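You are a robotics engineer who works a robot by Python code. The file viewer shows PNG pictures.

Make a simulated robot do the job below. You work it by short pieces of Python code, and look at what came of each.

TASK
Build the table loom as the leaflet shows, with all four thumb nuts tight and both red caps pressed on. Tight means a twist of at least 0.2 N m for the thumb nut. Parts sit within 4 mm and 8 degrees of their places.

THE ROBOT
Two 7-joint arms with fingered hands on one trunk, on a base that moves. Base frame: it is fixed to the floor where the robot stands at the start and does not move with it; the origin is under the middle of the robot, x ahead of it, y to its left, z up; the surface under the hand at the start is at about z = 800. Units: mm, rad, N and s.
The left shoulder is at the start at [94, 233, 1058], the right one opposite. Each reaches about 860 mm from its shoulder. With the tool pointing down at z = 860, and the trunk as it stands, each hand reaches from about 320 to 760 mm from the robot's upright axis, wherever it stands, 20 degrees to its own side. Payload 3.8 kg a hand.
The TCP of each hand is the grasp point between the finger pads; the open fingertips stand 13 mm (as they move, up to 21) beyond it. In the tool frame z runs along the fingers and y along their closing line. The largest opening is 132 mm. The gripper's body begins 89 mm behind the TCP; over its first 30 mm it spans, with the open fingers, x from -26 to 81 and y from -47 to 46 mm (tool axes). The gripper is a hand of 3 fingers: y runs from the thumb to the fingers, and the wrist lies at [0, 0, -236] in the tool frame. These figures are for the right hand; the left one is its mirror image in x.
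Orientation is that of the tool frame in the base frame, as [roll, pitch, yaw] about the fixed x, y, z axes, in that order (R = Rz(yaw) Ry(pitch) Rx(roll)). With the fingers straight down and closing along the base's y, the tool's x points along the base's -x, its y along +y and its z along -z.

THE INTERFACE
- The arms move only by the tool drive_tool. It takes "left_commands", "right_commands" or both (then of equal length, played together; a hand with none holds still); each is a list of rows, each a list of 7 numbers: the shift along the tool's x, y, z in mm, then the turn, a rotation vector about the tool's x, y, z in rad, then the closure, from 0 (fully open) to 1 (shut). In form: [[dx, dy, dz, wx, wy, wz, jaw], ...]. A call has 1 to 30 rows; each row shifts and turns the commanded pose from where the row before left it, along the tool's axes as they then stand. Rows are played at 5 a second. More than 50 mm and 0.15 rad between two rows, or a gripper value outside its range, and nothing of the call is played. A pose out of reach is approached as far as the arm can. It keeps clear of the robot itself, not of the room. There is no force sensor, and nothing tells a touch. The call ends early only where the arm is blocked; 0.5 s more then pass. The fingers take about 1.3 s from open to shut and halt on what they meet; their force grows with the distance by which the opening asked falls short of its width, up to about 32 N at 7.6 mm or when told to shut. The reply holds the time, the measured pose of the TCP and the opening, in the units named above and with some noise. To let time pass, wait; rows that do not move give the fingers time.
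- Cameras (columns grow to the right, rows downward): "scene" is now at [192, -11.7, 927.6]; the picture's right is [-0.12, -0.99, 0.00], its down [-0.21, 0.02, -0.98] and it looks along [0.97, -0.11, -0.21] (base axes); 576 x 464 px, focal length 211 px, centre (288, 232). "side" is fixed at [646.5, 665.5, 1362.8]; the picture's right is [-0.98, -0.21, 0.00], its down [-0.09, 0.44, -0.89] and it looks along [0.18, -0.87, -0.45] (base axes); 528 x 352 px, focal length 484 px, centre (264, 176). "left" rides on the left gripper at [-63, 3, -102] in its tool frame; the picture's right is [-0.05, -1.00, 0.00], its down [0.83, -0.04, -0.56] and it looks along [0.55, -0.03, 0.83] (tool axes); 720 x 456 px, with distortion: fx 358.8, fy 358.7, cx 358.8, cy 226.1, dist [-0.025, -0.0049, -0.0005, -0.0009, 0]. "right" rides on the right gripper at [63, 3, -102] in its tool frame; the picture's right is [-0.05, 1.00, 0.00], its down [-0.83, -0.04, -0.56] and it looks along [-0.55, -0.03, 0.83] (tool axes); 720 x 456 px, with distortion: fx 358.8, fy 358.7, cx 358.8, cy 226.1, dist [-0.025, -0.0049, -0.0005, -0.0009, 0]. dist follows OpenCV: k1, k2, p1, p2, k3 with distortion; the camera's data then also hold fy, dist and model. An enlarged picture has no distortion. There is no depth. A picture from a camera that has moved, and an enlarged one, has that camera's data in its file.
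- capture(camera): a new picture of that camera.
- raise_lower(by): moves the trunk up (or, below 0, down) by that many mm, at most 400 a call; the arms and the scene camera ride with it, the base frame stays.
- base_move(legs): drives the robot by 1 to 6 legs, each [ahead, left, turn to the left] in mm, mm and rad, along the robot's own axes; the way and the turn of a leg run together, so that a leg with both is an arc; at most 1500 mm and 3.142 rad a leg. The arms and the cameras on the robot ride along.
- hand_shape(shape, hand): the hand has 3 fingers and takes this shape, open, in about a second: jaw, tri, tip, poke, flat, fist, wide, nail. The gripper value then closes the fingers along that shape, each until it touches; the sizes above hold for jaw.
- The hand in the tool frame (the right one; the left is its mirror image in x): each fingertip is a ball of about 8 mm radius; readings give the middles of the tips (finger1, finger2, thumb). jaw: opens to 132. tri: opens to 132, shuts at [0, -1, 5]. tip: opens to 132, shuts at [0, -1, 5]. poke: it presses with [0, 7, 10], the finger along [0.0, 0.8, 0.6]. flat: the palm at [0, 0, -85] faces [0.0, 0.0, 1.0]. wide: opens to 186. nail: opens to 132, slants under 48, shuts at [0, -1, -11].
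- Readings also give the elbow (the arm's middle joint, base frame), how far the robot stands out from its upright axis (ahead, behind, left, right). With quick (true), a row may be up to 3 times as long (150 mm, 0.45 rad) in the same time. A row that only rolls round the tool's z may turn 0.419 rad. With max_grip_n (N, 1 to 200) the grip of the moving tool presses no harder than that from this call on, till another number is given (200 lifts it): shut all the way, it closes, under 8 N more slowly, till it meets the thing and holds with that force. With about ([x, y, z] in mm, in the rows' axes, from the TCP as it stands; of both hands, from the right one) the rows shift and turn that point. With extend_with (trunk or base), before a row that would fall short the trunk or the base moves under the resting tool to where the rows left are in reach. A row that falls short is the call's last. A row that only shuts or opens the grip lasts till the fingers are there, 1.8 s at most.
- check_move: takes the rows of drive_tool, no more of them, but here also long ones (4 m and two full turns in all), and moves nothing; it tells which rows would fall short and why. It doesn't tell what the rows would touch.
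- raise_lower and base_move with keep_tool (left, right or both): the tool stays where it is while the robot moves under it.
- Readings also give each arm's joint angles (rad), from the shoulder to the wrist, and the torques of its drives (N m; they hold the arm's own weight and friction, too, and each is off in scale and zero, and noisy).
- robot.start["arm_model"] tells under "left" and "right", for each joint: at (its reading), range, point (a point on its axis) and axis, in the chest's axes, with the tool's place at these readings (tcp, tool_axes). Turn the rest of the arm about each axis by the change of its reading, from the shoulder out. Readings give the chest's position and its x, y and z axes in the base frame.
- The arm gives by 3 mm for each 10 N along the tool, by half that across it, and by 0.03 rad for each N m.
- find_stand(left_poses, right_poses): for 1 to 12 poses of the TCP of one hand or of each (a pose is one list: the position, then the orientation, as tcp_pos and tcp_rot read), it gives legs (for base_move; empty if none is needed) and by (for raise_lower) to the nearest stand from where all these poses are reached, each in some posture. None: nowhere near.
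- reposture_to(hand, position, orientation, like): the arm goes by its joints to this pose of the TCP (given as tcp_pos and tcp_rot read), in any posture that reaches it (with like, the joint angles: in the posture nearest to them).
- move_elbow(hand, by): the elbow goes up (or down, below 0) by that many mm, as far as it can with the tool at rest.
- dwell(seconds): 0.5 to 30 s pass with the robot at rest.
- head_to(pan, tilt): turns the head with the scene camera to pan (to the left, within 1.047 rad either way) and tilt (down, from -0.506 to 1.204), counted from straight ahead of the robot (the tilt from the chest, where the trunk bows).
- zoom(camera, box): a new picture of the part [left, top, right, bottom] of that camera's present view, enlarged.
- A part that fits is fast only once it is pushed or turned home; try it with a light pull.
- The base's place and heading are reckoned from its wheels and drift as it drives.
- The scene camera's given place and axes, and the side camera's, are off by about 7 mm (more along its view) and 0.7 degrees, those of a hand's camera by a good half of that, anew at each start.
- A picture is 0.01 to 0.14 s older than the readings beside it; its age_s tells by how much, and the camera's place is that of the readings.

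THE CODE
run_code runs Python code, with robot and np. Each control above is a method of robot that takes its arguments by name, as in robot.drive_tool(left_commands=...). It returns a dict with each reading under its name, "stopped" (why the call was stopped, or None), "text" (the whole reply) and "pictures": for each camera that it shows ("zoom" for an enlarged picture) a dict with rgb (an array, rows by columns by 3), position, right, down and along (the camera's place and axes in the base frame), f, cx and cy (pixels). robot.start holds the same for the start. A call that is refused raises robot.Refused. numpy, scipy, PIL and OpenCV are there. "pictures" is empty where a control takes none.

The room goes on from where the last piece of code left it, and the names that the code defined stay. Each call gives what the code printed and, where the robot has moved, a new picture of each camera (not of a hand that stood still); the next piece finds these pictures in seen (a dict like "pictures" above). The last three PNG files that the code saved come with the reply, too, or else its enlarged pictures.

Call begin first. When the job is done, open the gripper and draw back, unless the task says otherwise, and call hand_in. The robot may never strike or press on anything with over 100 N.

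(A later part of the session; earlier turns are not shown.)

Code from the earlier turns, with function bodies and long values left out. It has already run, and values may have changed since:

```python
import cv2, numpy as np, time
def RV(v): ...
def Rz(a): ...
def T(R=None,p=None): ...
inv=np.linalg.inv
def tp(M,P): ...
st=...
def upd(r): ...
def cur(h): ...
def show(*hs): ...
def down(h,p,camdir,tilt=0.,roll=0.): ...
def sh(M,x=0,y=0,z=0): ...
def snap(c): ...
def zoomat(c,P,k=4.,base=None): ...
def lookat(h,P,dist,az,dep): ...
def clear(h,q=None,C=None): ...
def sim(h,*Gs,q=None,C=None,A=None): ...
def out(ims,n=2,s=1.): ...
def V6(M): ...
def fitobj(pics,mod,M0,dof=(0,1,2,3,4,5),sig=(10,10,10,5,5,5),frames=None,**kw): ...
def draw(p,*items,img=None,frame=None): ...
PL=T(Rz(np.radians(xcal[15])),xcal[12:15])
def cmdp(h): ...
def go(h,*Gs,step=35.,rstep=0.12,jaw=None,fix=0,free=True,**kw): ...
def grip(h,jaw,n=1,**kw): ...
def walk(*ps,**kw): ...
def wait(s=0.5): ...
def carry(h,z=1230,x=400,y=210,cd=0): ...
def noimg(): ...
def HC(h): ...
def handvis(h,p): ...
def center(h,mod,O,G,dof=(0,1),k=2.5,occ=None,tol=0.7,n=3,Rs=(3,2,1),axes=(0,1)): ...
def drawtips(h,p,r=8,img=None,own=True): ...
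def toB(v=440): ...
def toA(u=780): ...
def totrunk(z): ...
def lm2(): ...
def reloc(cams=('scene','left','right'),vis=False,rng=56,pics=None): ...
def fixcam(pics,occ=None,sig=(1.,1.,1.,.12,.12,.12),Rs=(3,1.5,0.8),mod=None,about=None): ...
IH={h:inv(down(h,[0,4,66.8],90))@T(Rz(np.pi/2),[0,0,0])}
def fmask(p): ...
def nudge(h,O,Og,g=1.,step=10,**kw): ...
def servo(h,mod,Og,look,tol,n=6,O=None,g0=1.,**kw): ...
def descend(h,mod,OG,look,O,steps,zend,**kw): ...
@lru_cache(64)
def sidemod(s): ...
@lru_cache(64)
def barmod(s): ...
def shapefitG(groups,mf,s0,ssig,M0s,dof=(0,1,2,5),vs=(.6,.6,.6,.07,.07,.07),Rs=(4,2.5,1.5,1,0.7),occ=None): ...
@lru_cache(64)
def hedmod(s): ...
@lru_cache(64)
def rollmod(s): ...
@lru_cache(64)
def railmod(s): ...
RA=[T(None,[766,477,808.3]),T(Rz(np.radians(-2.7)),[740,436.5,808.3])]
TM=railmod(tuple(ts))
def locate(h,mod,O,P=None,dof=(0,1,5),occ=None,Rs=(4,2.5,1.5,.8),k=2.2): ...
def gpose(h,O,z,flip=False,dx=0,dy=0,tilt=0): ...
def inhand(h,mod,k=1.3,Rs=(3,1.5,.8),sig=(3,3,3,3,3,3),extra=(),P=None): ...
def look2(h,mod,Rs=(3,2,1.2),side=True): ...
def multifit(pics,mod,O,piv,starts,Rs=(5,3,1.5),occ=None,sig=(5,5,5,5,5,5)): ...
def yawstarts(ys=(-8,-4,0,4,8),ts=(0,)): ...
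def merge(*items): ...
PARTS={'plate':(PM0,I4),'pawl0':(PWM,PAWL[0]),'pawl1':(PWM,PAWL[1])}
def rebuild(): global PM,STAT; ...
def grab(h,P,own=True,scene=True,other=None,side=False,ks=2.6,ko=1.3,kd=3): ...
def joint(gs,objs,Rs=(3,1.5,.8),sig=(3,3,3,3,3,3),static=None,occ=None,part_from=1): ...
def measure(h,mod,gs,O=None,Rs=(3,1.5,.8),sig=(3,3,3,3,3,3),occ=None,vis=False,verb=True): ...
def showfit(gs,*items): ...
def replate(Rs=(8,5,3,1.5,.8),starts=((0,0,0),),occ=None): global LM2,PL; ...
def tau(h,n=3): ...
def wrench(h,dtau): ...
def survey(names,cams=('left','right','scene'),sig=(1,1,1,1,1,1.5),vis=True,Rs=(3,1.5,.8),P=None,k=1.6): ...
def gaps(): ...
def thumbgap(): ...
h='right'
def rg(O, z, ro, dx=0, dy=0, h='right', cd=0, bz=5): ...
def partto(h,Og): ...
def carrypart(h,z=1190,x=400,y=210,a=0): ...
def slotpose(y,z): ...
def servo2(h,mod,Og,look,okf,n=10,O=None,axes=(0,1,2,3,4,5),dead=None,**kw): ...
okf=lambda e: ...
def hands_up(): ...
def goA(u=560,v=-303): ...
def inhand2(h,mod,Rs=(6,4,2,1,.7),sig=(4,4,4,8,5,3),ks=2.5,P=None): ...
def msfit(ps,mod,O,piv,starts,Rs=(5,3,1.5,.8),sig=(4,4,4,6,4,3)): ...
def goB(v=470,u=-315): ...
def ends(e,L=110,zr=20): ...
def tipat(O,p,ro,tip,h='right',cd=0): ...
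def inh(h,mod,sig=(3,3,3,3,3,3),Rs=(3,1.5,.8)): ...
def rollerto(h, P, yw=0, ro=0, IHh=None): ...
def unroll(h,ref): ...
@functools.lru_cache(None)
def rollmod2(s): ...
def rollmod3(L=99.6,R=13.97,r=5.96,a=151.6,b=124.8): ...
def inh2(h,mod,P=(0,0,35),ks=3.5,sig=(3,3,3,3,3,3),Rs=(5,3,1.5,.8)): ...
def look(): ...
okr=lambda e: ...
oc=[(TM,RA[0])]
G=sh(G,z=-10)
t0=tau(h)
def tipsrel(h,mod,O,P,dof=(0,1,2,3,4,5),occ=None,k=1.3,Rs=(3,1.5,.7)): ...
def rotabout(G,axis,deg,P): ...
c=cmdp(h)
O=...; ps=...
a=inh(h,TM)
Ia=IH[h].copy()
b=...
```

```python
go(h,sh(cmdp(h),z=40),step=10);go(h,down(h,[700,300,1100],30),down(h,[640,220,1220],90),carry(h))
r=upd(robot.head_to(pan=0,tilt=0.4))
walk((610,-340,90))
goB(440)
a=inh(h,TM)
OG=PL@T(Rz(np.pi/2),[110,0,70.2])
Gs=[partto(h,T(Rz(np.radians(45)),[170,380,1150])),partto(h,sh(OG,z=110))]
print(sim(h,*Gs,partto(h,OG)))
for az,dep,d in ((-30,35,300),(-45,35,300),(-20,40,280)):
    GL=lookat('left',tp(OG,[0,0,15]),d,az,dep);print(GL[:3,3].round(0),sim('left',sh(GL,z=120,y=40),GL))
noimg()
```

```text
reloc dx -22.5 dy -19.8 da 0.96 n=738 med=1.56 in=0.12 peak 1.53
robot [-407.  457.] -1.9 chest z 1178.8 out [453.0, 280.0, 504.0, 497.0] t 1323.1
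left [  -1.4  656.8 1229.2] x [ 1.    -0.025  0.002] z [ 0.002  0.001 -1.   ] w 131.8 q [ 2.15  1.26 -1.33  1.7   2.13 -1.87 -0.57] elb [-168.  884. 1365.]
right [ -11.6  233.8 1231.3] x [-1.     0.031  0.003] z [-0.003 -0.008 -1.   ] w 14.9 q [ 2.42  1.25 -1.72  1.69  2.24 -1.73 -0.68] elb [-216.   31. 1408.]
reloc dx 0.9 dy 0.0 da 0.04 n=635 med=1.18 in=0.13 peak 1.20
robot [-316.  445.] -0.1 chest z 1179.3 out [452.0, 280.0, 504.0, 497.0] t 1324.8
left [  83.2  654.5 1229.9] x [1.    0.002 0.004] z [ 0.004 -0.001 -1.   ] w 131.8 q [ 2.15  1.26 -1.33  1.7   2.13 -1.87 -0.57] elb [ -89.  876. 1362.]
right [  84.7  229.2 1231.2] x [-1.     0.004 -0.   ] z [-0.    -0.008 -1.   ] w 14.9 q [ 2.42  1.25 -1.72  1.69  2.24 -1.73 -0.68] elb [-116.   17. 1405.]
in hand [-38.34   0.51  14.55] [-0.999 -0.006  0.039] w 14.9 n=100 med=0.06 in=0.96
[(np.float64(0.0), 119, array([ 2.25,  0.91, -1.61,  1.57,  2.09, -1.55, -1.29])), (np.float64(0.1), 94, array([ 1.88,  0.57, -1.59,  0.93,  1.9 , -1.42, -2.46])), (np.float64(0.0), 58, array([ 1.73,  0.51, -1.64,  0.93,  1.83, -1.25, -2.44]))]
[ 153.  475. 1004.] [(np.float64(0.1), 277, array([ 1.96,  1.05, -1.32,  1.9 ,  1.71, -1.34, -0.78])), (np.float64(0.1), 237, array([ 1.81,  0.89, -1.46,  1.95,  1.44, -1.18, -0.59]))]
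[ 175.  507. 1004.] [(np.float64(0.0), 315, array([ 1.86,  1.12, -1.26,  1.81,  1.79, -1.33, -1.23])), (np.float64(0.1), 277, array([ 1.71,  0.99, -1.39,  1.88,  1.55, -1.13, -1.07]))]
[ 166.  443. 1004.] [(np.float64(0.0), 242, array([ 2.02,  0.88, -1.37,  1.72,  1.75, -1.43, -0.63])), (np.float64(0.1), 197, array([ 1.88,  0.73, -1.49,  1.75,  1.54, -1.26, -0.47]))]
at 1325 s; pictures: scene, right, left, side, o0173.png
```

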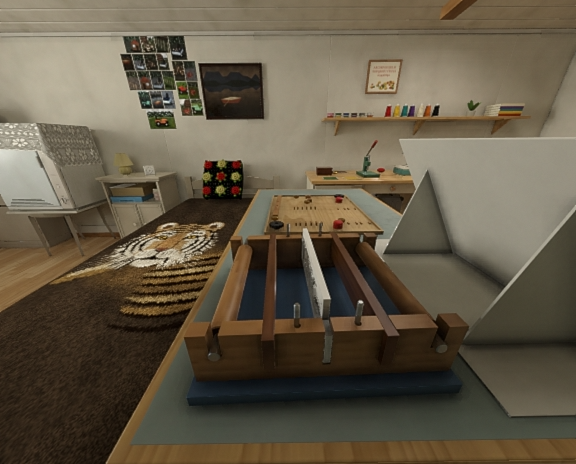

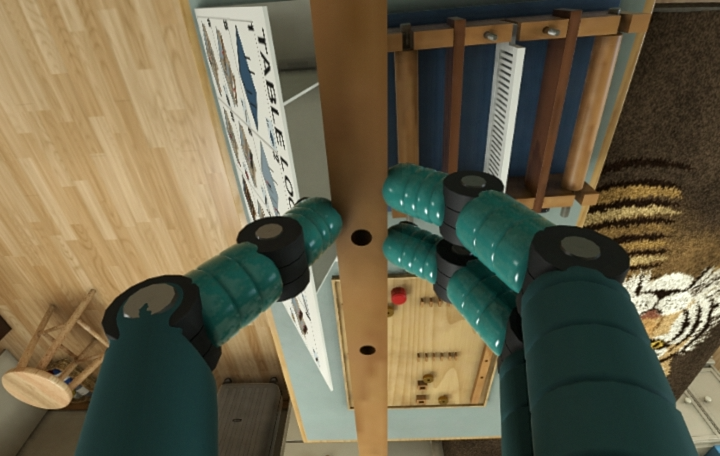

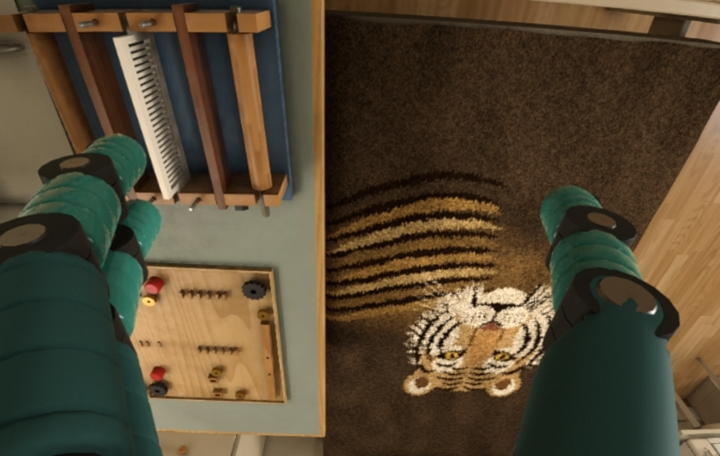

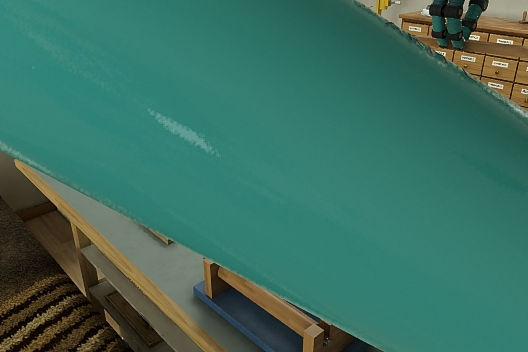

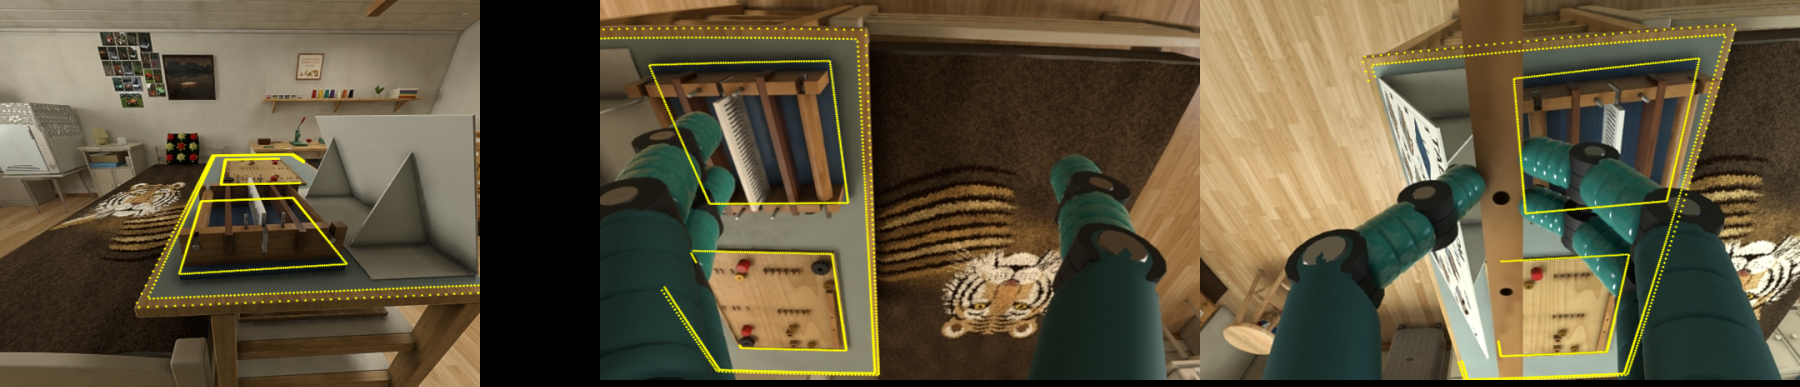

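```python
go(h,*Gs,partto(h,sh(OG,z=55)))
GL=lookat('left',tp(OG,[0,0,15]),310,-45,33)
go('left',sh(GL,z=120,y=40),GL);wait()
def look(): return grab(h,tp(cur(h)@IH[h],[0,0,6]),other='left',ks=3,ko=1.3)
gs=look();O=measure(h,TM,gs,Rs=(8,5,3,1.5,.8),sig=(4,4,4,3,3,3),vis=True);print(V6(inv(OG)@O).round(2),clear(h));noimg()
```

```text
(256, 0.08960945674624408, 0.9140625) (2771, 0.19096680422525347, 0.6485023457235655) 
 [[-0.59 -0.38 -1.1   0.09 -0.14 -0.13]
 [ 0.84  0.21  0.57  0.04 -0.02 -0.03]
 [-0.41  0.22  1.51 -0.16 -0.09 -0.11]] [0.106 0.109 0.06  0.348 0.037 0.048]
[-0.96 -2.03 54.13 -3.48  0.33  0.05] 84.13207470013893
at 1332 s; pictures: scene, right, left, side, o0175.png
```

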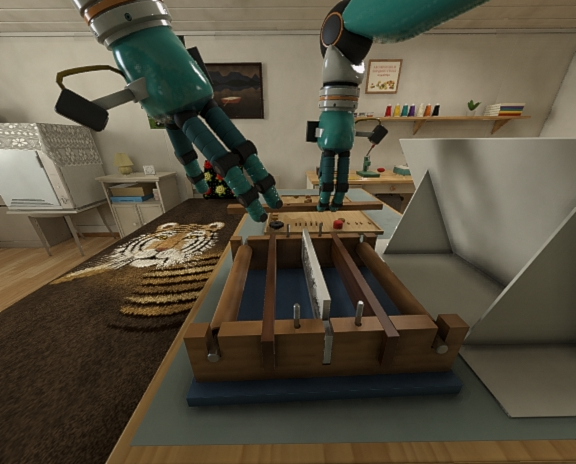

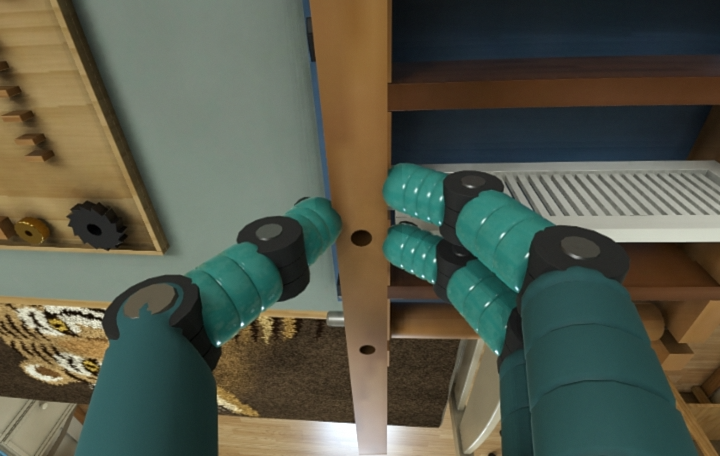

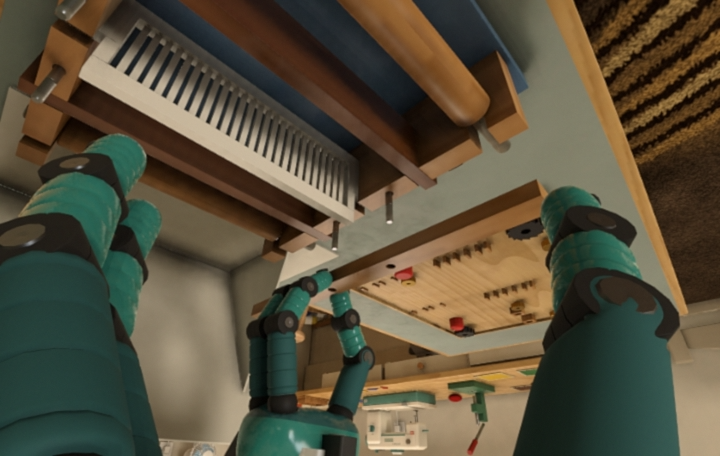

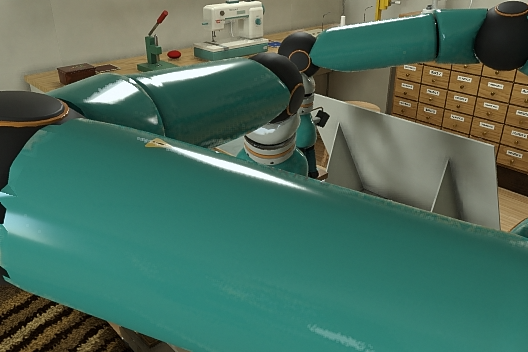

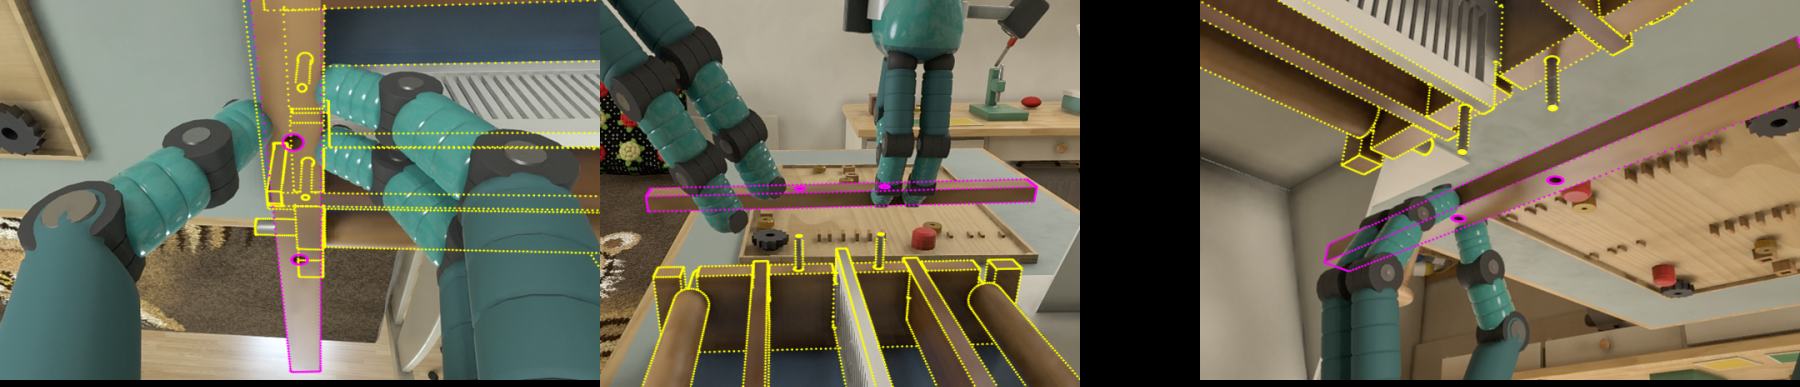

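```python
nudge(h,O,sh(OG,z=33))
okt=lambda e:np.hypot(e[0],abs(e[1])+abs(e[5])*.56)<.55 and abs(e[3])<1 and abs(e[4])<.6
O,ok=servo2(h,TM,sh(OG,z=31),look,okt,dead=[.15,.15,1.2,.7,.35,.3],n=12)
if ok:
    IH0=IH[h].copy();O=descend(h,TM,OG,look,O,[3.5,3,4,5,6,5,4,3],1.0)
showfit(st.gs,(TM,O));noimg()
```

```text
e [ 0.89  1.54  1.7   0.06 -0.12 -0.06] in=0.91
  e [-0.11  0.54  0.45  0.16 -0.12 -0.06] in=0.90
  e [-0.34 -0.26  0.45  0.13 -0.12 -0.05] in=0.89
  e [-1.41 -0.23 28.29  0.17 -0.17 -0.09] slip [ 0.1 -0.  -0.   0.1 -0.  -0. ] in=0.89
  e [-0.38  0.76 25.22  0.28 -0.13 -0.09] slip [ 0.1 -0.  -0.   0.2 -0.  -0. ] in=0.90
  e [-0.55  0.63 21.91  0.18 -0.14 -0.08] slip [ 0.1 -0.  -0.1  0.1 -0.1  0. ] in=0.91
  e [-0.51  0.54 16.66  0.16 -0.13 -0.05] slip [ 0. -0.  0.  0. -0. -0.] in=0.86
  e [ 0.46  0.63 12.86 -0.62 -1.5  -0.3 ] slip [ 0.1 -0.2  1.4 -0.7 -1.3 -0.3] in=0.89
  stalled
at 1341 s; pictures: scene, right, side, o0177.png
```

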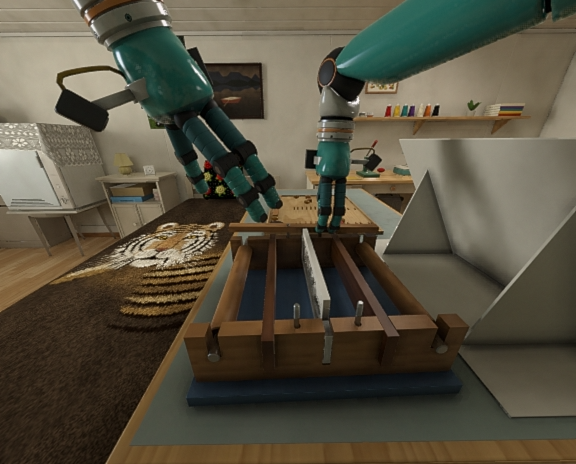

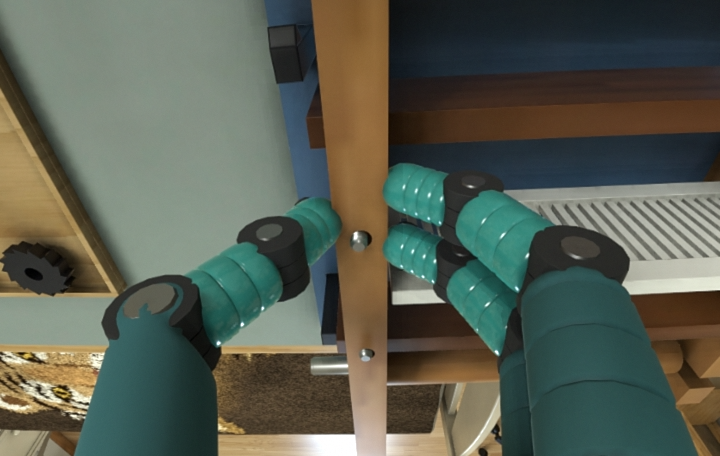

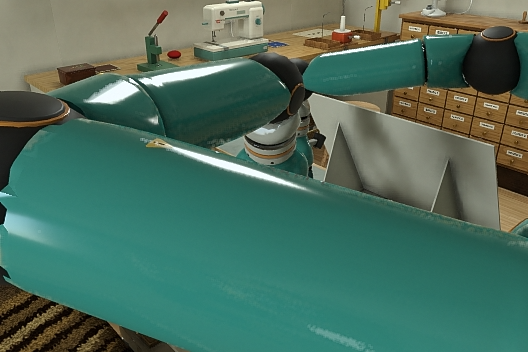

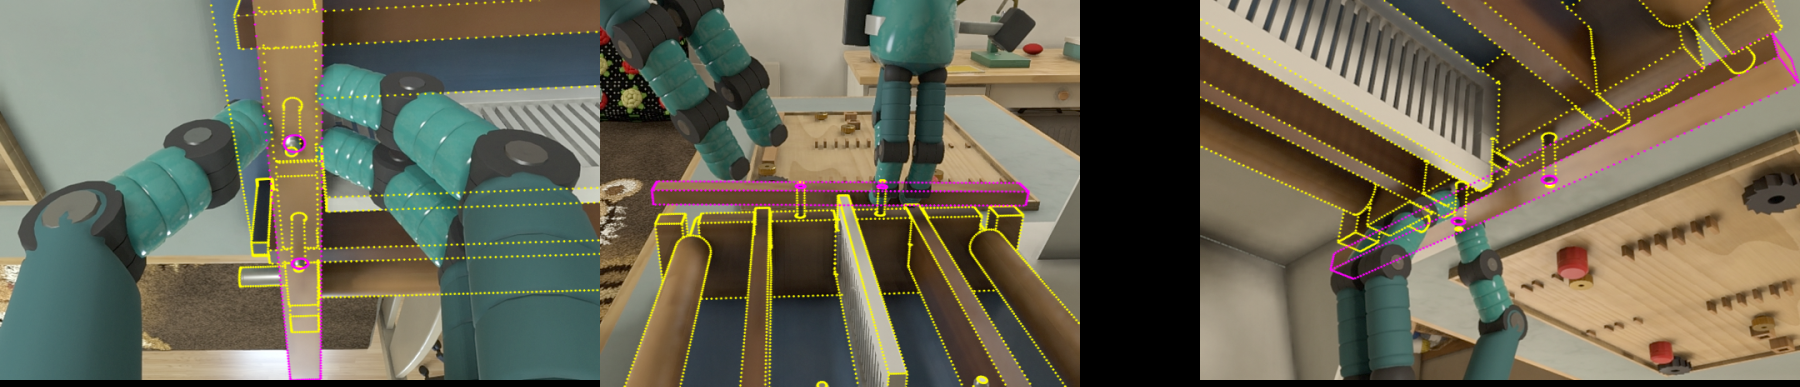

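```python
def relieve(h,OG,O,I_ref,z=0):
    # put the hand where the unslipped part would be centred on the goal axis
    e=V6(inv(OG)@O);Og=sh(OG,z=e[2]+z);O_nom=O@inv(IH[h])@I_ref
    return O_nom,Og
go(h,OG@T(np.eye(3),[-0.4,-1.0,0.8])@inv(OG)@cmdp(h),free=False);wait();O=measure(h,TM,look(),verb=False);print(V6(inv(OG)@O).round(2))
O=descend(h,TM,OG,look,O,[3,3,3,3,2],0.3);noimg()
```

```text
[ 0.36 -0.28 11.77 -0.13 -0.41 -0.23]
  e [ 0.35 -0.14  7.79 -0.19 -0.39 -0.23] slip [ 0.1 -0.2  0.3 -0.3 -0.2 -0.2] in=0.87
  e [-0.24 -0.01  5.73 -0.08 -0.98 -0.17] slip [ 0.3 -0.1  0.6 -0.2 -0.8 -0.1] in=0.87
  e [-0.25 -0.03  2.52  0.02 -0.89 -0.21] slip [ 0.2 -0.1  0.6 -0.1 -0.7 -0.2] in=0.86
  e [-0.42  0.09  0.28  0.06 -0.05 -0.16] slip [ 0.2 -0.1  0.1 -0.1  0.1 -0.1] in=0.87
at 1346 s; pictures: scene, right, side
```

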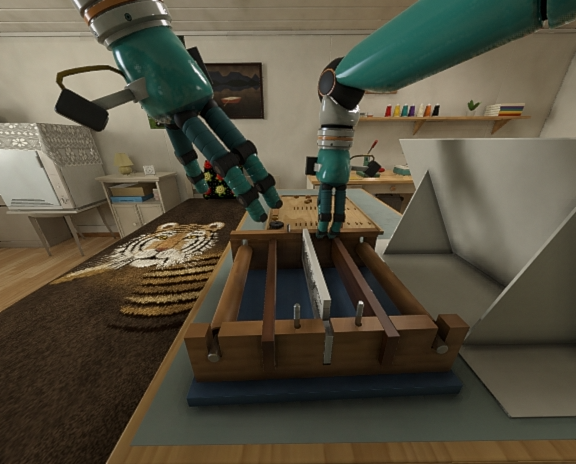

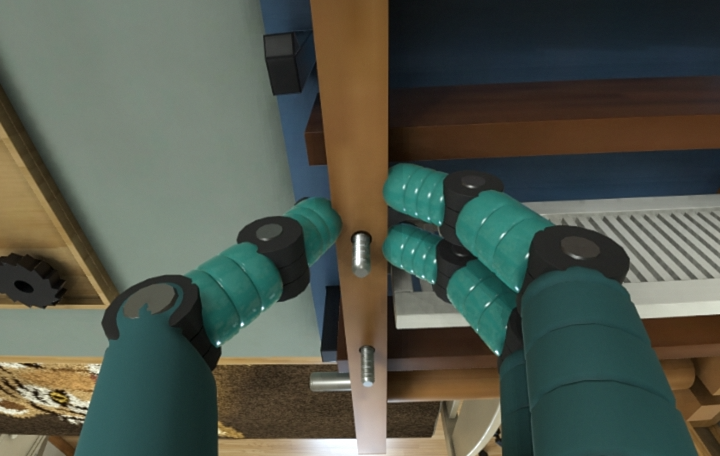

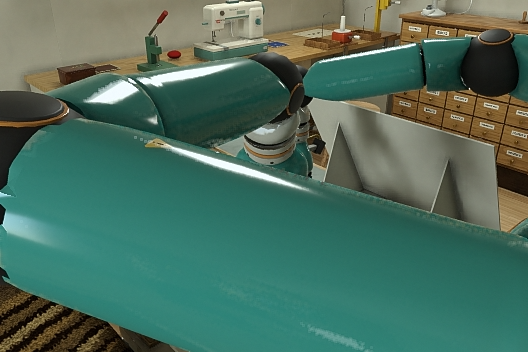

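```python
grip(h,0.81);wait()
go(h,sh(cmdp(h),z=55),free=False,step=10);wait()
gs=grab(h,tp(OG,[0,0,6]),other='left',ks=3,ko=1.3)
O=joint(gs,[(TM,OG)])[0];print(V6(inv(OG)@O).round(2),st.q,st.qs);showfit(gs,(TM,O))
PARTS['railF']=(TM,inv(PL)@O);rebuild()
go(h,sh(cmdp(h),z=60));go('left',sh(cmdp('left'),z=80,y=70))
goA(630,-330)
walk((630,-305,133));r=upd(robot.head_to(pan=-0.8,tilt=0.4));reloc(rng=16);show()
Gs=[down(h,[660,220,1200],90),down(h,[710,280,1100],50),rg(RA[0],140,0,dx=-36,dy=-10),rg(RA[0],55,0,dx=-36)]
print(sim(h,*Gs,rg(RA[0],9,0,dx=-36)),clear('left'));noimg()
```

```text
[-0.5   0.08  0.26 -0.08  0.01 -0.18] (258, 0.09483042400883768, 0.8643410852713178) (2616, 0.18198306588224783, 0.6712538226299695)
reloc dx 16.1 dy -19.7 da -1.25 n=609 med=1.10 in=0.18 peak 1.93
robot [ 626. -401.] 91.6 chest z 1178.9 out [452.0, 280.0, 499.0, 497.0] t 1382.2
left [ 403.2   -7.6 1231.1] x [-0.033  0.999 -0.003] z [-0.006 -0.003 -1.   ] w 131.8 q [ 2.13  1.24 -1.31  1.68  2.12 -1.88 -0.57] elb [ 189. -185. 1364.]
right [ 819.3    4.3 1230.8] x [ 0.035 -0.999  0.002] z [-0.001 -0.002 -1.   ] w 24.3 q [ 2.37  1.24 -1.66  1.68  2.22 -1.74 -0.66] elb [1045. -183. 1400.]
reloc dx -0.2 dy 1.2 da -0.12 n=553 med=1.05 in=0.20 peak 1.35
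robot [ 631. -327.] 90.6 chest z 1180.6 out [451.0, 280.0, 500.0, 497.0] t 1383.8
left [ 418.    69.5 1232.3] x [-0.006  1.    -0.001] z [-0.005 -0.001 -1.   ] w 131.8 q [ 2.13  1.24 -1.31  1.68  2.12 -1.88 -0.57] elb [ 199. -105. 1362.]
right [ 834.3   70.2 1231.1] x [ 0.008 -1.     0.001] z [-0.001 -0.001 -1.   ] w 24.3 q [ 2.37  1.25 -1.66  1.68  2.22 -1.74 -0.66] elb [1055. -124. 1403.]
reloc dx 4.4 dy 0.3 da -0.19 n=396 med=1.36 in=0.22 peak 1.29
robot [ 627. -304.] 133.6 chest z 1180.3 out [453.0, 280.0, 499.0, 497.0] t 1388.1
left [ 198.1 -158.9 1230.6] x [-0.687  0.727 -0.002] z [-0.003 -0.006 -1.   ] w 131.8 q [ 2.13  1.24 -1.31  1.68  2.12 -1.88 -0.57] elb [ 158. -436. 1362.]
right [ 500.8  125.4 1230.3] x [ 0.689 -0.725  0.002] z [ 0.    -0.003 -1.   ] w 24.3 q [ 2.37  1.24 -1.66  1.68  2.22 -1.74 -0.66] elb [ 795.  129. 1399.]
[(np.float64(0.1), 138, array([ 2.41,  1.7 , -1.81,  1.79,  2.07, -1.83, -0.26])), (np.float64(0.0), 190, array([ 2.25,  1.83, -1.96,  1.79,  1.91, -1.62,  0.22])), (np.float64(0.0), 225, array([ 1.71,  1.34, -2.11,  0.82,  2.26, -1.28,  0.41])), (np.float64(0.1), 292, array([ 1.48,  1.19, -2.06,  0.62,  2.36, -1.19,  0.31])), (np.float64(0.0), 268, array([ 1.36,  1.1 , -2.02,  0.48,  2.42, -1.16,  0.25]))] 312.11062909903353
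at 1388 s; pictures: scene, right, left, side, o0180.png, o0181.png
```

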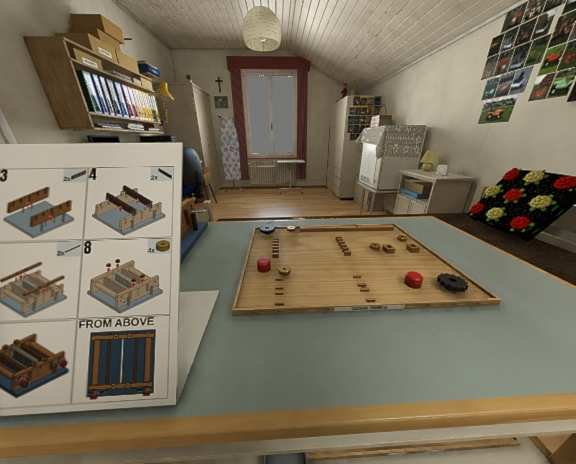

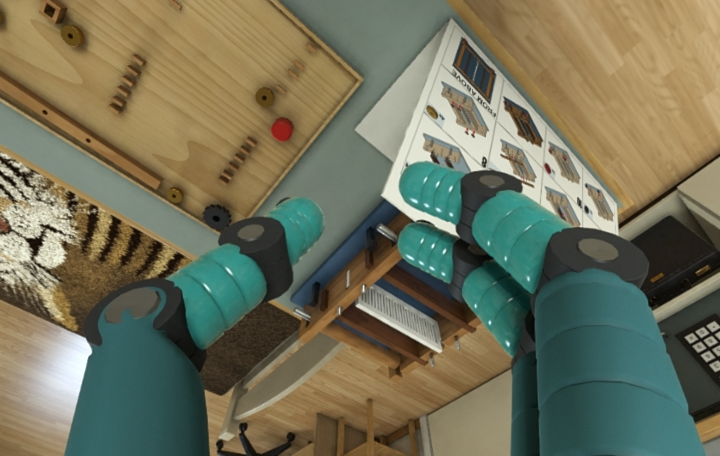

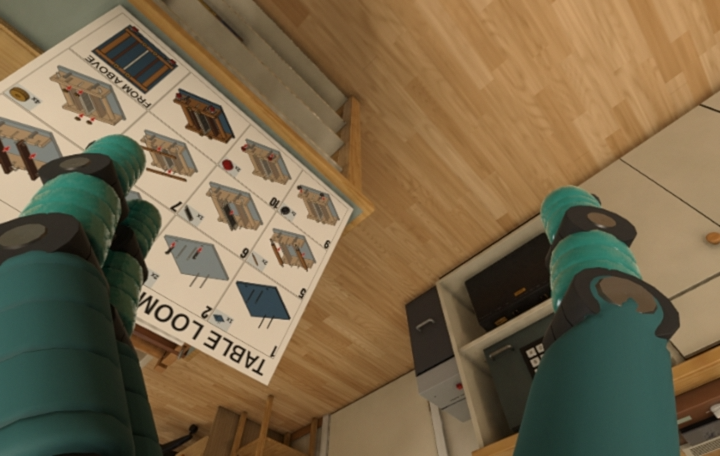

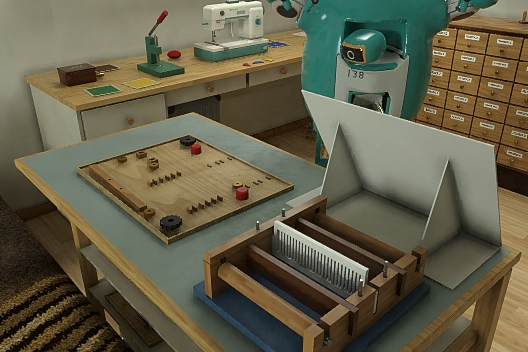

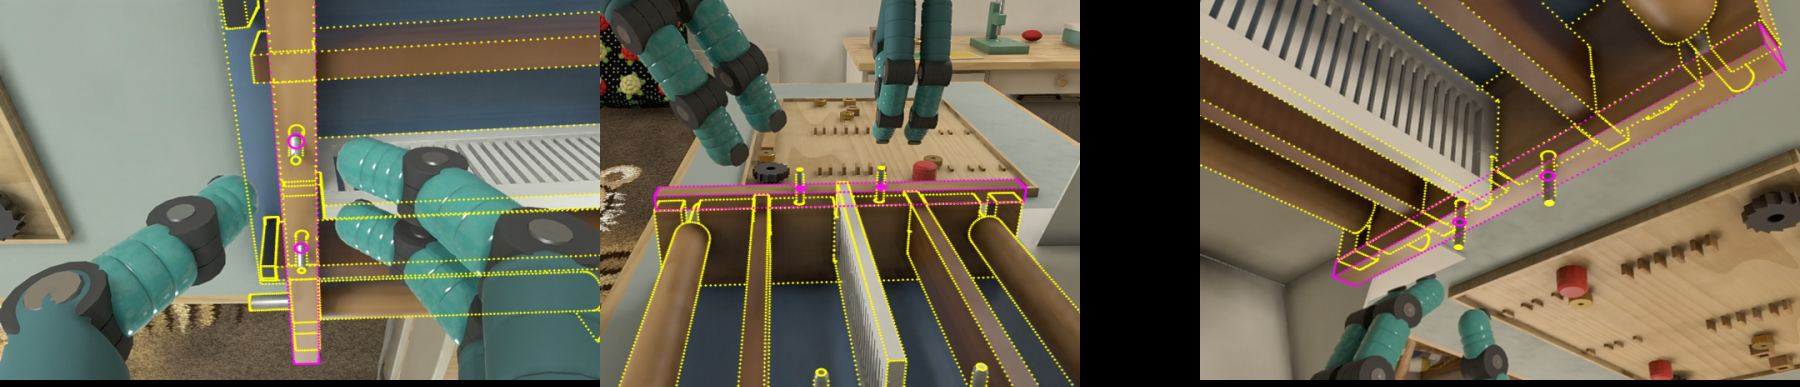

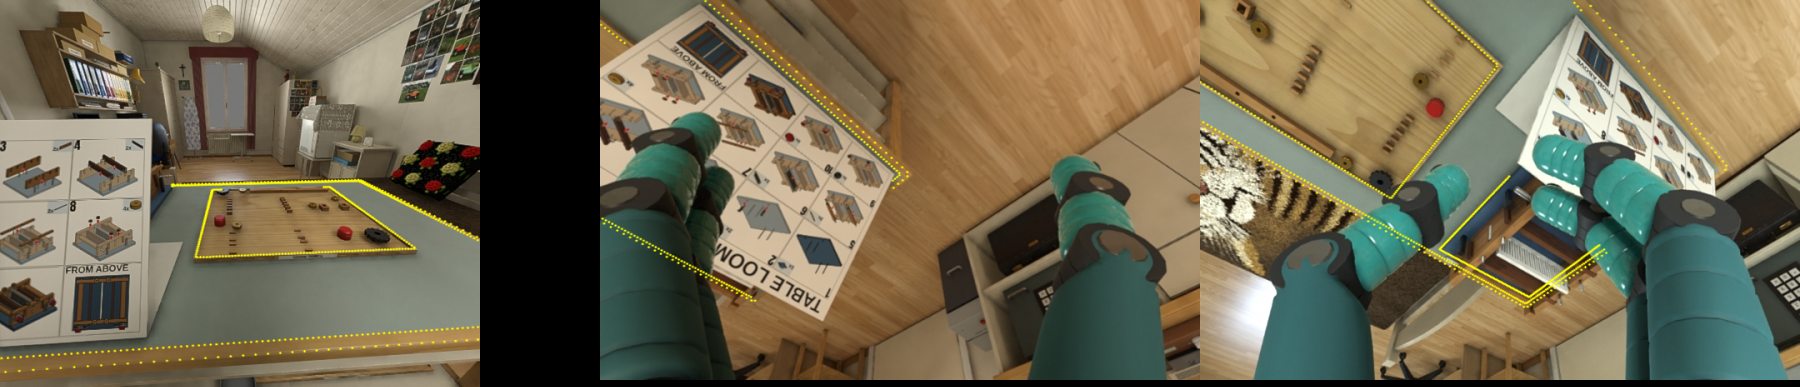

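```python
go(h,*Gs,jaw=0.83);wait()
O,ps=locate(h,TM,RA[0],P=tp(RA[0],[0,0,12]),k=1.4,Rs=(7,5,3,1.5,.8));RA[0]=O
z1=zoomat(h,tp(O,[-36,20,5]),4)
im=draw(z1,(TM,O))
for yy in (20,22,24,26,28,30):
    uv=z1.proj(tp(O,[[-55,yy,5.3]]))[0];cv2.circle(im,(int(uv[0]),int(uv[1])),2,(255,0,0),-1)
    uv=z1.proj(tp(O,[[-60,yy,-0.4]]))[0];cv2.circle(im,(int(uv[0]),int(uv[1])),2,(0,0,255),-1)
out([im],1);noimg()
```

```text
locate [-1.91  1.3   0.    0.    0.   -1.75] n=158 med=0.09 in=0.91
at 1394 s; pictures: scene, right, side, o0183.png
```

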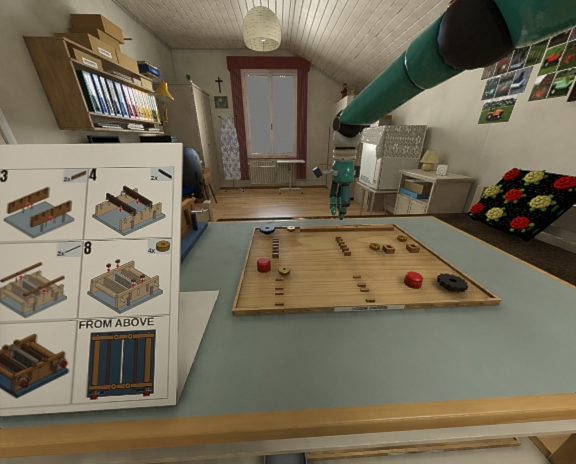

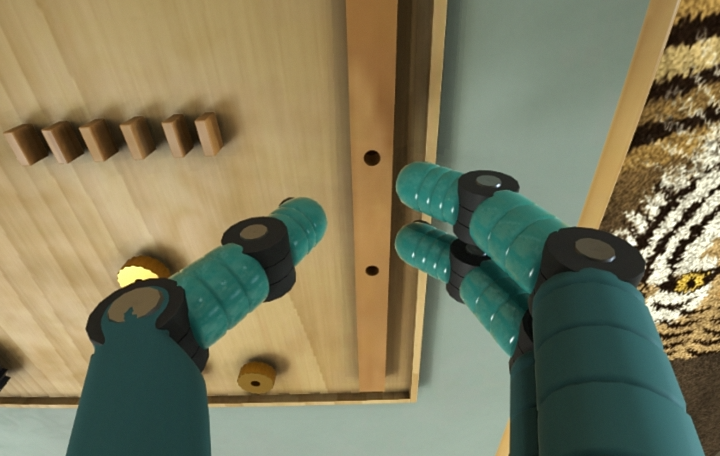

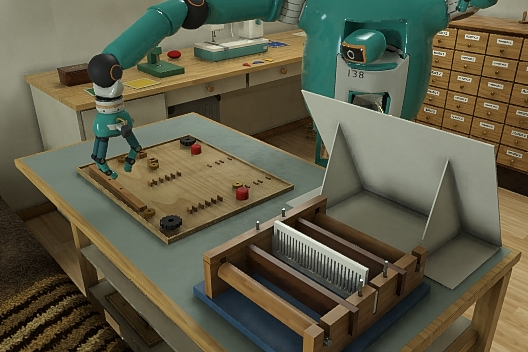

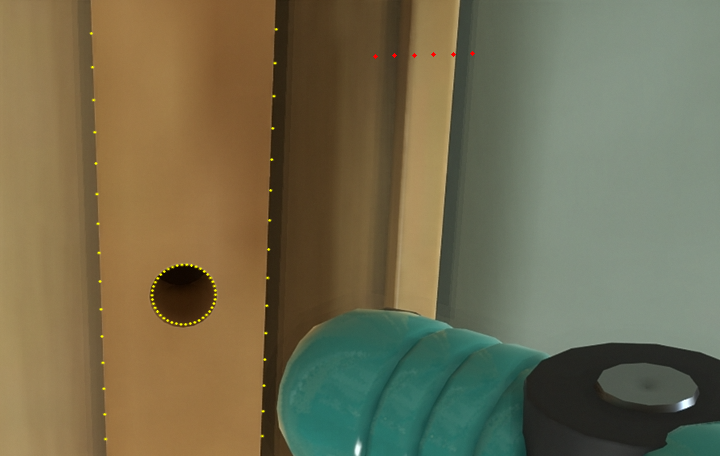

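```python
grip(h,0.845);wait();print(st.r['right_fingertips'])
G=rg(RA[0],30,5,dx=-36);go(h,G)
im=center(h,TM,RA[0],G,dof=(0,1,5),k=1.4,tol=0.6,axes=(0,1),Rs=(3,1.5,.7))
go(h,sh(cmdp(h),z=-10),free=False,step=6);G=sh(G,z=-10)
im=center(h,TM,RA[0],G,dof=(0,1,2,5),k=1.3,tol=0.5,axes=(1,),Rs=(3,1.5,.7))
t0=tau(h)
O,tt,ps=tipsrel(h,TM,RA[0],tp(RA[0],[-10,0,12]),dof=(0,1,2,5))
go(h,sh(cmdp(h),z=11.2-tt[:2,2].mean()),free=False,step=4);wait()
O,tt,ps=tipsrel(h,TM,RA[0],tp(RA[0],[-10,0,12]),dof=(0,1,2,5));print(np.round(wrench(h,tau(h)-t0),1))
if st.q[2]>0.8 and tt[:2,2].mean()<12.3:
    grip(h,1.0,max_grip_n=6);wait();print(st.r['right_gripper_width'])
    go(h,sh(cmdp(h),y=-16,z=0.5),free=False,step=4);wait()
    grip(h,0.82);wait()
    O,tt,ps=tipsrel(h,TM,sh(O,y=-16),tp(O,[-10,-16,12]),dof=(0,1,2,5),Rs=(5,3,1.5,.7))
out([draw(ps[0],(TM,O))],1);noimg()
```

```text
[[11.6, 18.0, 6.0], [-12.5, 17.5, 6.3], [-0.3, -18.6, 4.4]]
  off [ 0.61 -1.49 -0.13] n=66 med=0.08 in=1.00
  off [-0.1  -0.52  0.48] n=66 med=0.10 in=0.86
  off [-2.04  1.    3.24] n=66 med=0.03 in=1.00
  off [-1.96  0.03  3.42] n=68 med=0.02 in=1.00
tips [[-49.7, 17.9, 23.7], [-25.6, 17.5, 23.3], [-37.7, -18.7, 22.2]] n=160 med=0.04 in=0.96
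tips [[-50.7, 18.0, 10.9], [-26.6, 17.6, 10.5], [-38.7, -18.6, 9.4]] n=151 med=0.03 in=0.99
[-1.1  3.8 -1.7 -0.8 -0.3 -0. ]
14.7
tips [[-50.9, 19.5, 13.3], [-27.6, 18.8, 12.2], [-39.1, -21.0, 8.7]] n=149 med=0.03 in=1.00
at 1408 s; pictures: scene, right, side, o0185.png
```

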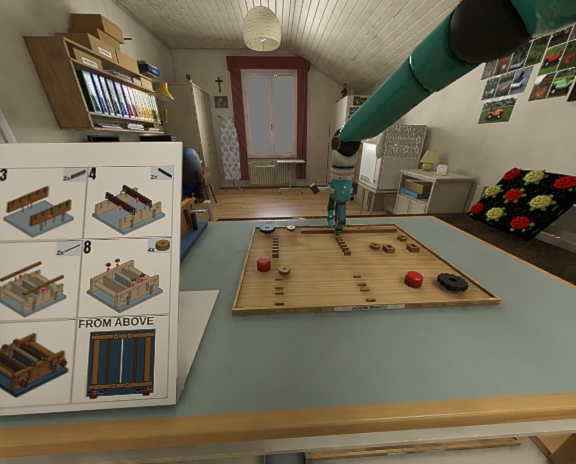

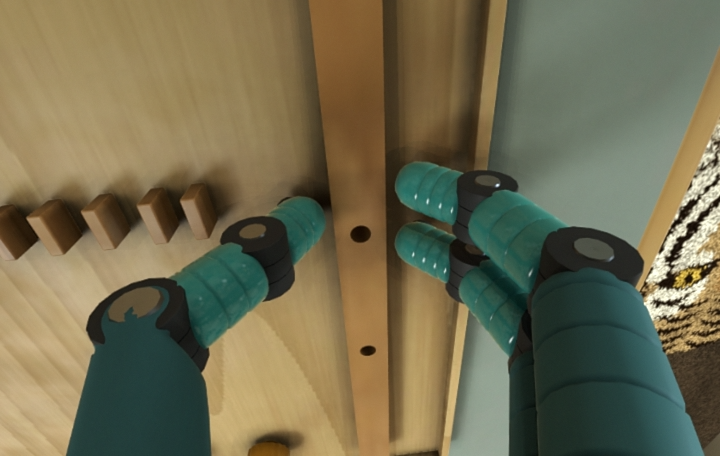

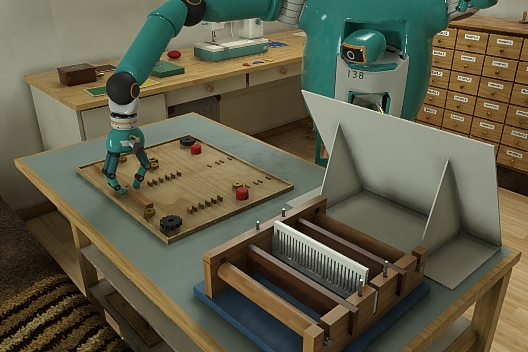

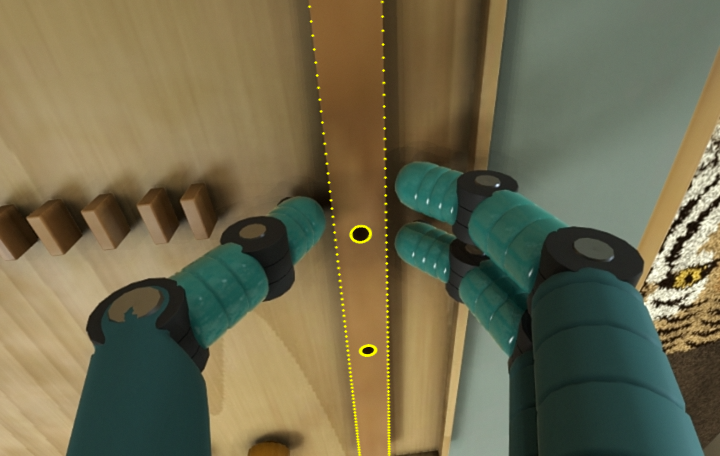

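```python
c=cmdp(h);go(h,sh(rotabout(c,[1,0,0],-4.5,tp(c,[0,0,5])),z=-2.3),free=False,step=3);wait()
O,tt,ps=tipsrel(h,TM,O,tp(O,[-10,0,12]),dof=(0,1,2,5));RA[0]=O
if tt[:,2].mean()>9: go(h,sh(cmdp(h),z=8.3-tt[:,2].mean()),free=False);wait()
grip(h,1.0,max_grip_n=12);wait();IH[h]=inv(cur(h))@O;print(st.r['right_gripper_width'])
a=inh(h,TM)
go(h,sh(cmdp(h),z=14),free=False,step=4);wait();b=inh(h,TM)
tt=tp(inv(IH[h]),np.array(st.r['right_fingertips']));print(tt.round(1))
if st.q[2]>0.8 and tt[:,2].max()<9.9 and st.r['right_gripper_width']>12:
    go(h,sh(cmdp(h),z=40),step=10);go(h,down(h,[710,300,1100],30),down(h,[660,220,1220],90),carry(h))
    r=upd(robot.head_to(pan=0,tilt=0.4))
    walk((630,-340,90))
    goB(440)
    a=inh(h,TM)
    OG=PL@T(Rz(np.pi/2),[-110,0,70.4])
    Gs=[partto(h,T(Rz(np.radians(45)),[100,380,1150])),partto(h,sh(OG,z=110))]
    print(sim(h,*Gs,partto(h,OG)))
    for az,dep,d in ((-90,35,320),(-120,35,300),(-140,35,300)):
        GL=lookat('left',tp(OG,[0,0,15]),d,az,dep);print(GL[:3,3].round(0),sim('left',sh(GL,z=120,y=40),GL))
noimg()
```

```text
tips [[-51.1, 19.6, 9.7], [-27.8, 18.9, 8.8], [-39.3, -21.2, 9.8]] n=149 med=0.03 in=0.99
13.6
in hand [-39.34   0.03  12.75] [-1.    -0.001  0.004] w 13.6 n=71 med=0.04 in=1.00
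in hand [-39.04  -0.01  13.22] [-1.    -0.001  0.02 ] w 13.5 n=73 med=0.04 in=1.00
[[-51.6  14.2   7.2]
 [-27.1  15.4   8.1]
 [-39.2 -15.2   8.8]]
reloc dx -45.3 dy -17.4 da 1.17 n=737 med=1.01 in=0.17 peak 1.53
robot [-392.  465.] -1.6 chest z 1180.8 out [458.0, 280.0, 499.0, 497.0] t 1447.0
left [  18.7  661.2 1231.1] x [ 1.    -0.028 -0.002] z [-0.002  0.006 -1.   ] w 131.8 q [ 2.14  1.24 -1.33  1.68  2.12 -1.87 -0.57] elb [-147.  887. 1366.]
right [   9.2  240.6 1232.4] x [-1.     0.027  0.003] z [-0.003  0.002 -1.   ] w 11.9 q [ 2.38  1.24 -1.68  1.66  2.22 -1.74 -0.7 ] elb [-200.   35. 1403.]
reloc dx 0.0 dy 2.0 da -0.10 n=633 med=1.20 in=0.21 peak 1.22
robot [-315.  434.] -0.0 chest z 1179.9 out [456.0, 280.0, 500.0, 497.0] t 1448.7
left [  86.1  645.6 1230.4] x [ 1.    -0.002  0.   ] z [ 0.     0.007 -1.   ] w 131.8 q [ 2.14  1.24 -1.33  1.68  2.12 -1.87 -0.57] elb [ -87.  864. 1363.]
right [  90.8  225.6 1233.7] x [-1.    -0.004 -0.   ] z [-0.     0.001 -1.   ] w 11.9 q [ 2.38  1.24 -1.68  1.66  2.22 -1.74 -0.7 ] elb [-112.   14. 1402.]
in hand [-39.57  -0.58  14.91] [-0.999 -0.006  0.048] w 11.9 n=75 med=0.05 in=0.96
[(np.float64(0.0), 118, array([ 2.25,  1.02, -1.55,  1.82,  2.17, -1.5 , -1.14])), (np.float64(0.0), 86, array([ 1.95,  0.95, -1.57,  1.99,  1.88, -1.29, -1.81])), (np.float64(0.0), 65, array([ 1.78,  0.86, -1.7 ,  1.98,  1.65, -1.12, -1.73]))]
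[  60.  565. 1016.] [(np.float64(0.0), 402, array([ 1.7 ,  1.42, -1.07,  2.02,  2.15, -1.44, -2.09])), (np.float64(0.0), 361, array([ 1.54,  1.3 , -1.21,  2.14,  1.87, -1.19, -1.98]))]
[ 136.  532. 1004.] [(np.float64(0.0), 347, array([ 1.68,  1.04, -1.06,  1.53,  2.09, -1.7 , -2.7 ])), (np.float64(0.1), 309, array([ 1.52,  0.95, -1.15,  1.62,  1.93, -1.47, -2.68]))]
[ 177.  500. 1004.] [(np.float64(28.3), 302, array([ 1.62,  0.73, -0.8 ,  1.25,  1.85, -1.98, -2.97])), (np.float64(47.0), 278, array([ 1.32,  0.55, -0.62,  1.27,  1.53, -1.97, -2.97]))]
at 1449 s; pictures: scene, right, left, side
```

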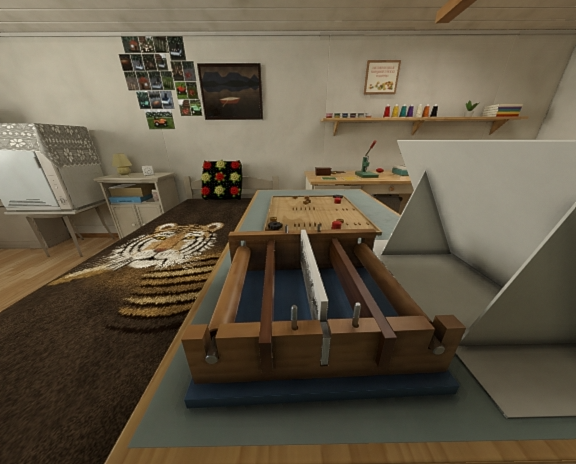

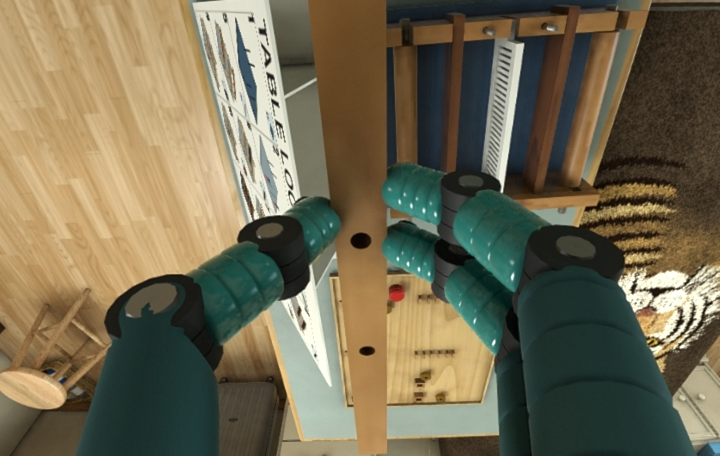

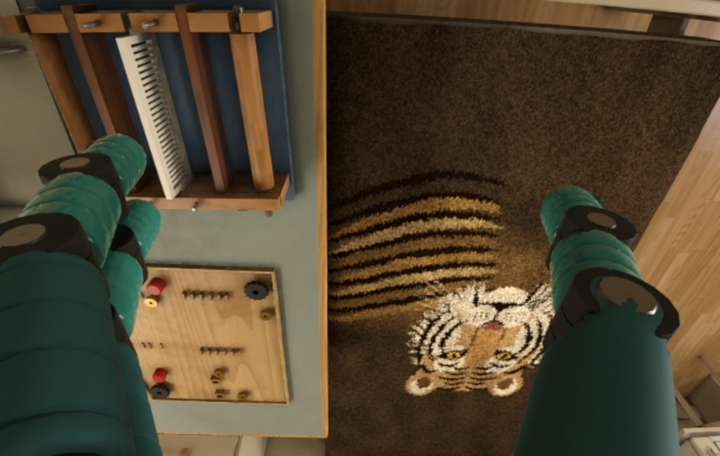

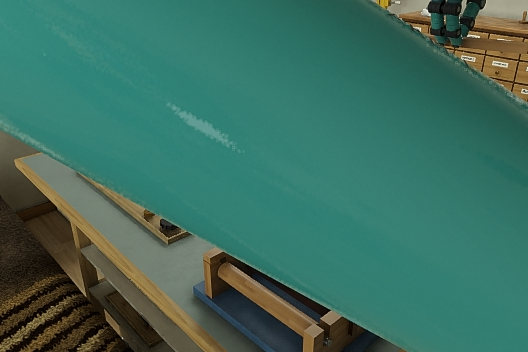

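```python
go(h,*Gs,partto(h,sh(OG,z=52)))
GL=lookat('left',tp(OG,[0,0,15]),330,-112,33)
go('left',sh(GL,z=120,y=40),GL);wait()
def look(): return grab(h,tp(cur(h)@IH[h],[0,0,6]),other='left',ks=1.6,ko=1.3)
gs=look();O=measure(h,TM,gs,Rs=(8,5,3,1.5,.8),sig=(4,4,4,4,3,3),vis=True);print(V6(inv(OG)@O).round(2),clear(h),st.r['right_gripper_width'])
print(tp(inv(IH[h]),np.array(st.r['right_fingertips'])).round(1))
if st.q[2]>0.75:
    nudge(h,O,sh(OG,z=33))
    O,ok=servo2(h,TM,sh(OG,z=31),look,okt,dead=[.15,.15,1.2,.7,.35,.3],n=12)
    if ok:
        IH0=IH[h].copy();O=descend(h,TM,OG,look,O,[3.5,3,4,5,4,4,3,3,2],0.5)
noimg()
```

```text
(274, 0.07248601519081166, 0.8978102189781022) (2927, 0.2013029979278187, 0.6187222412025966) 
 [[ 0.16 -0.47  0.01 -0.01 -0.02  0.01]
 [-1.15  0.7  -0.32  0.06  0.04  0.01]
 [-1.19 -0.09  0.84 -0.05 -0.05  0.  ]] [0.102 0.09  0.056 0.403 0.034 0.035]
[-1.74 -1.66 50.67 -1.18  0.4  -0.21] 72.42573605334776 11.9
[[-51.8  15.    7.1]
 [-28.4  14.6   8.1]
 [-40.  -14.9   8.4]]
  e [ 0.32  0.27  1.18  0.07 -0.1   0.12] in=0.92
  e [ 0.71  0.16 29.73  0.09 -0.1   0.12] slip [-0.1 -0.   0.   0.1  0.   0. ] in=0.91
  e [ 0.74  0.16 26.56  0.15 -0.09  0.1 ] slip [-0.1 -0.   0.1  0.1  0.  -0. ] in=0.91
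  e [ 0.71  0.59 23.49 -0.15 -0.17 -0.14] slip [-0.1 -0.3  0.1 -0.2 -0.1 -0.3] in=0.90
  e [ 0.88  0.53 19.27 -0.29 -0.45 -0.34] slip [-0.1 -0.5  0.4 -0.3 -0.3 -0.4] in=0.92
  e [ 0.9   0.3  16.07 -0.4  -1.14 -0.73] slip [-0.2 -0.9  1.  -0.4 -1.1 -0.8] in=0.92
  e [ 1.13  0.32 12.8  -0.37 -1.32 -0.83] slip [-0.3 -0.8  1.5 -0.3 -1.3 -0.8] in=0.91
  e [ 1.18  0.29 12.83 -0.43 -1.39 -0.87] slip [-0.5 -0.9  2.3 -0.3 -1.3 -0.9] in=0.94
  stalled
at 1466 s; pictures: scene, right, left, side, o0188.png
```

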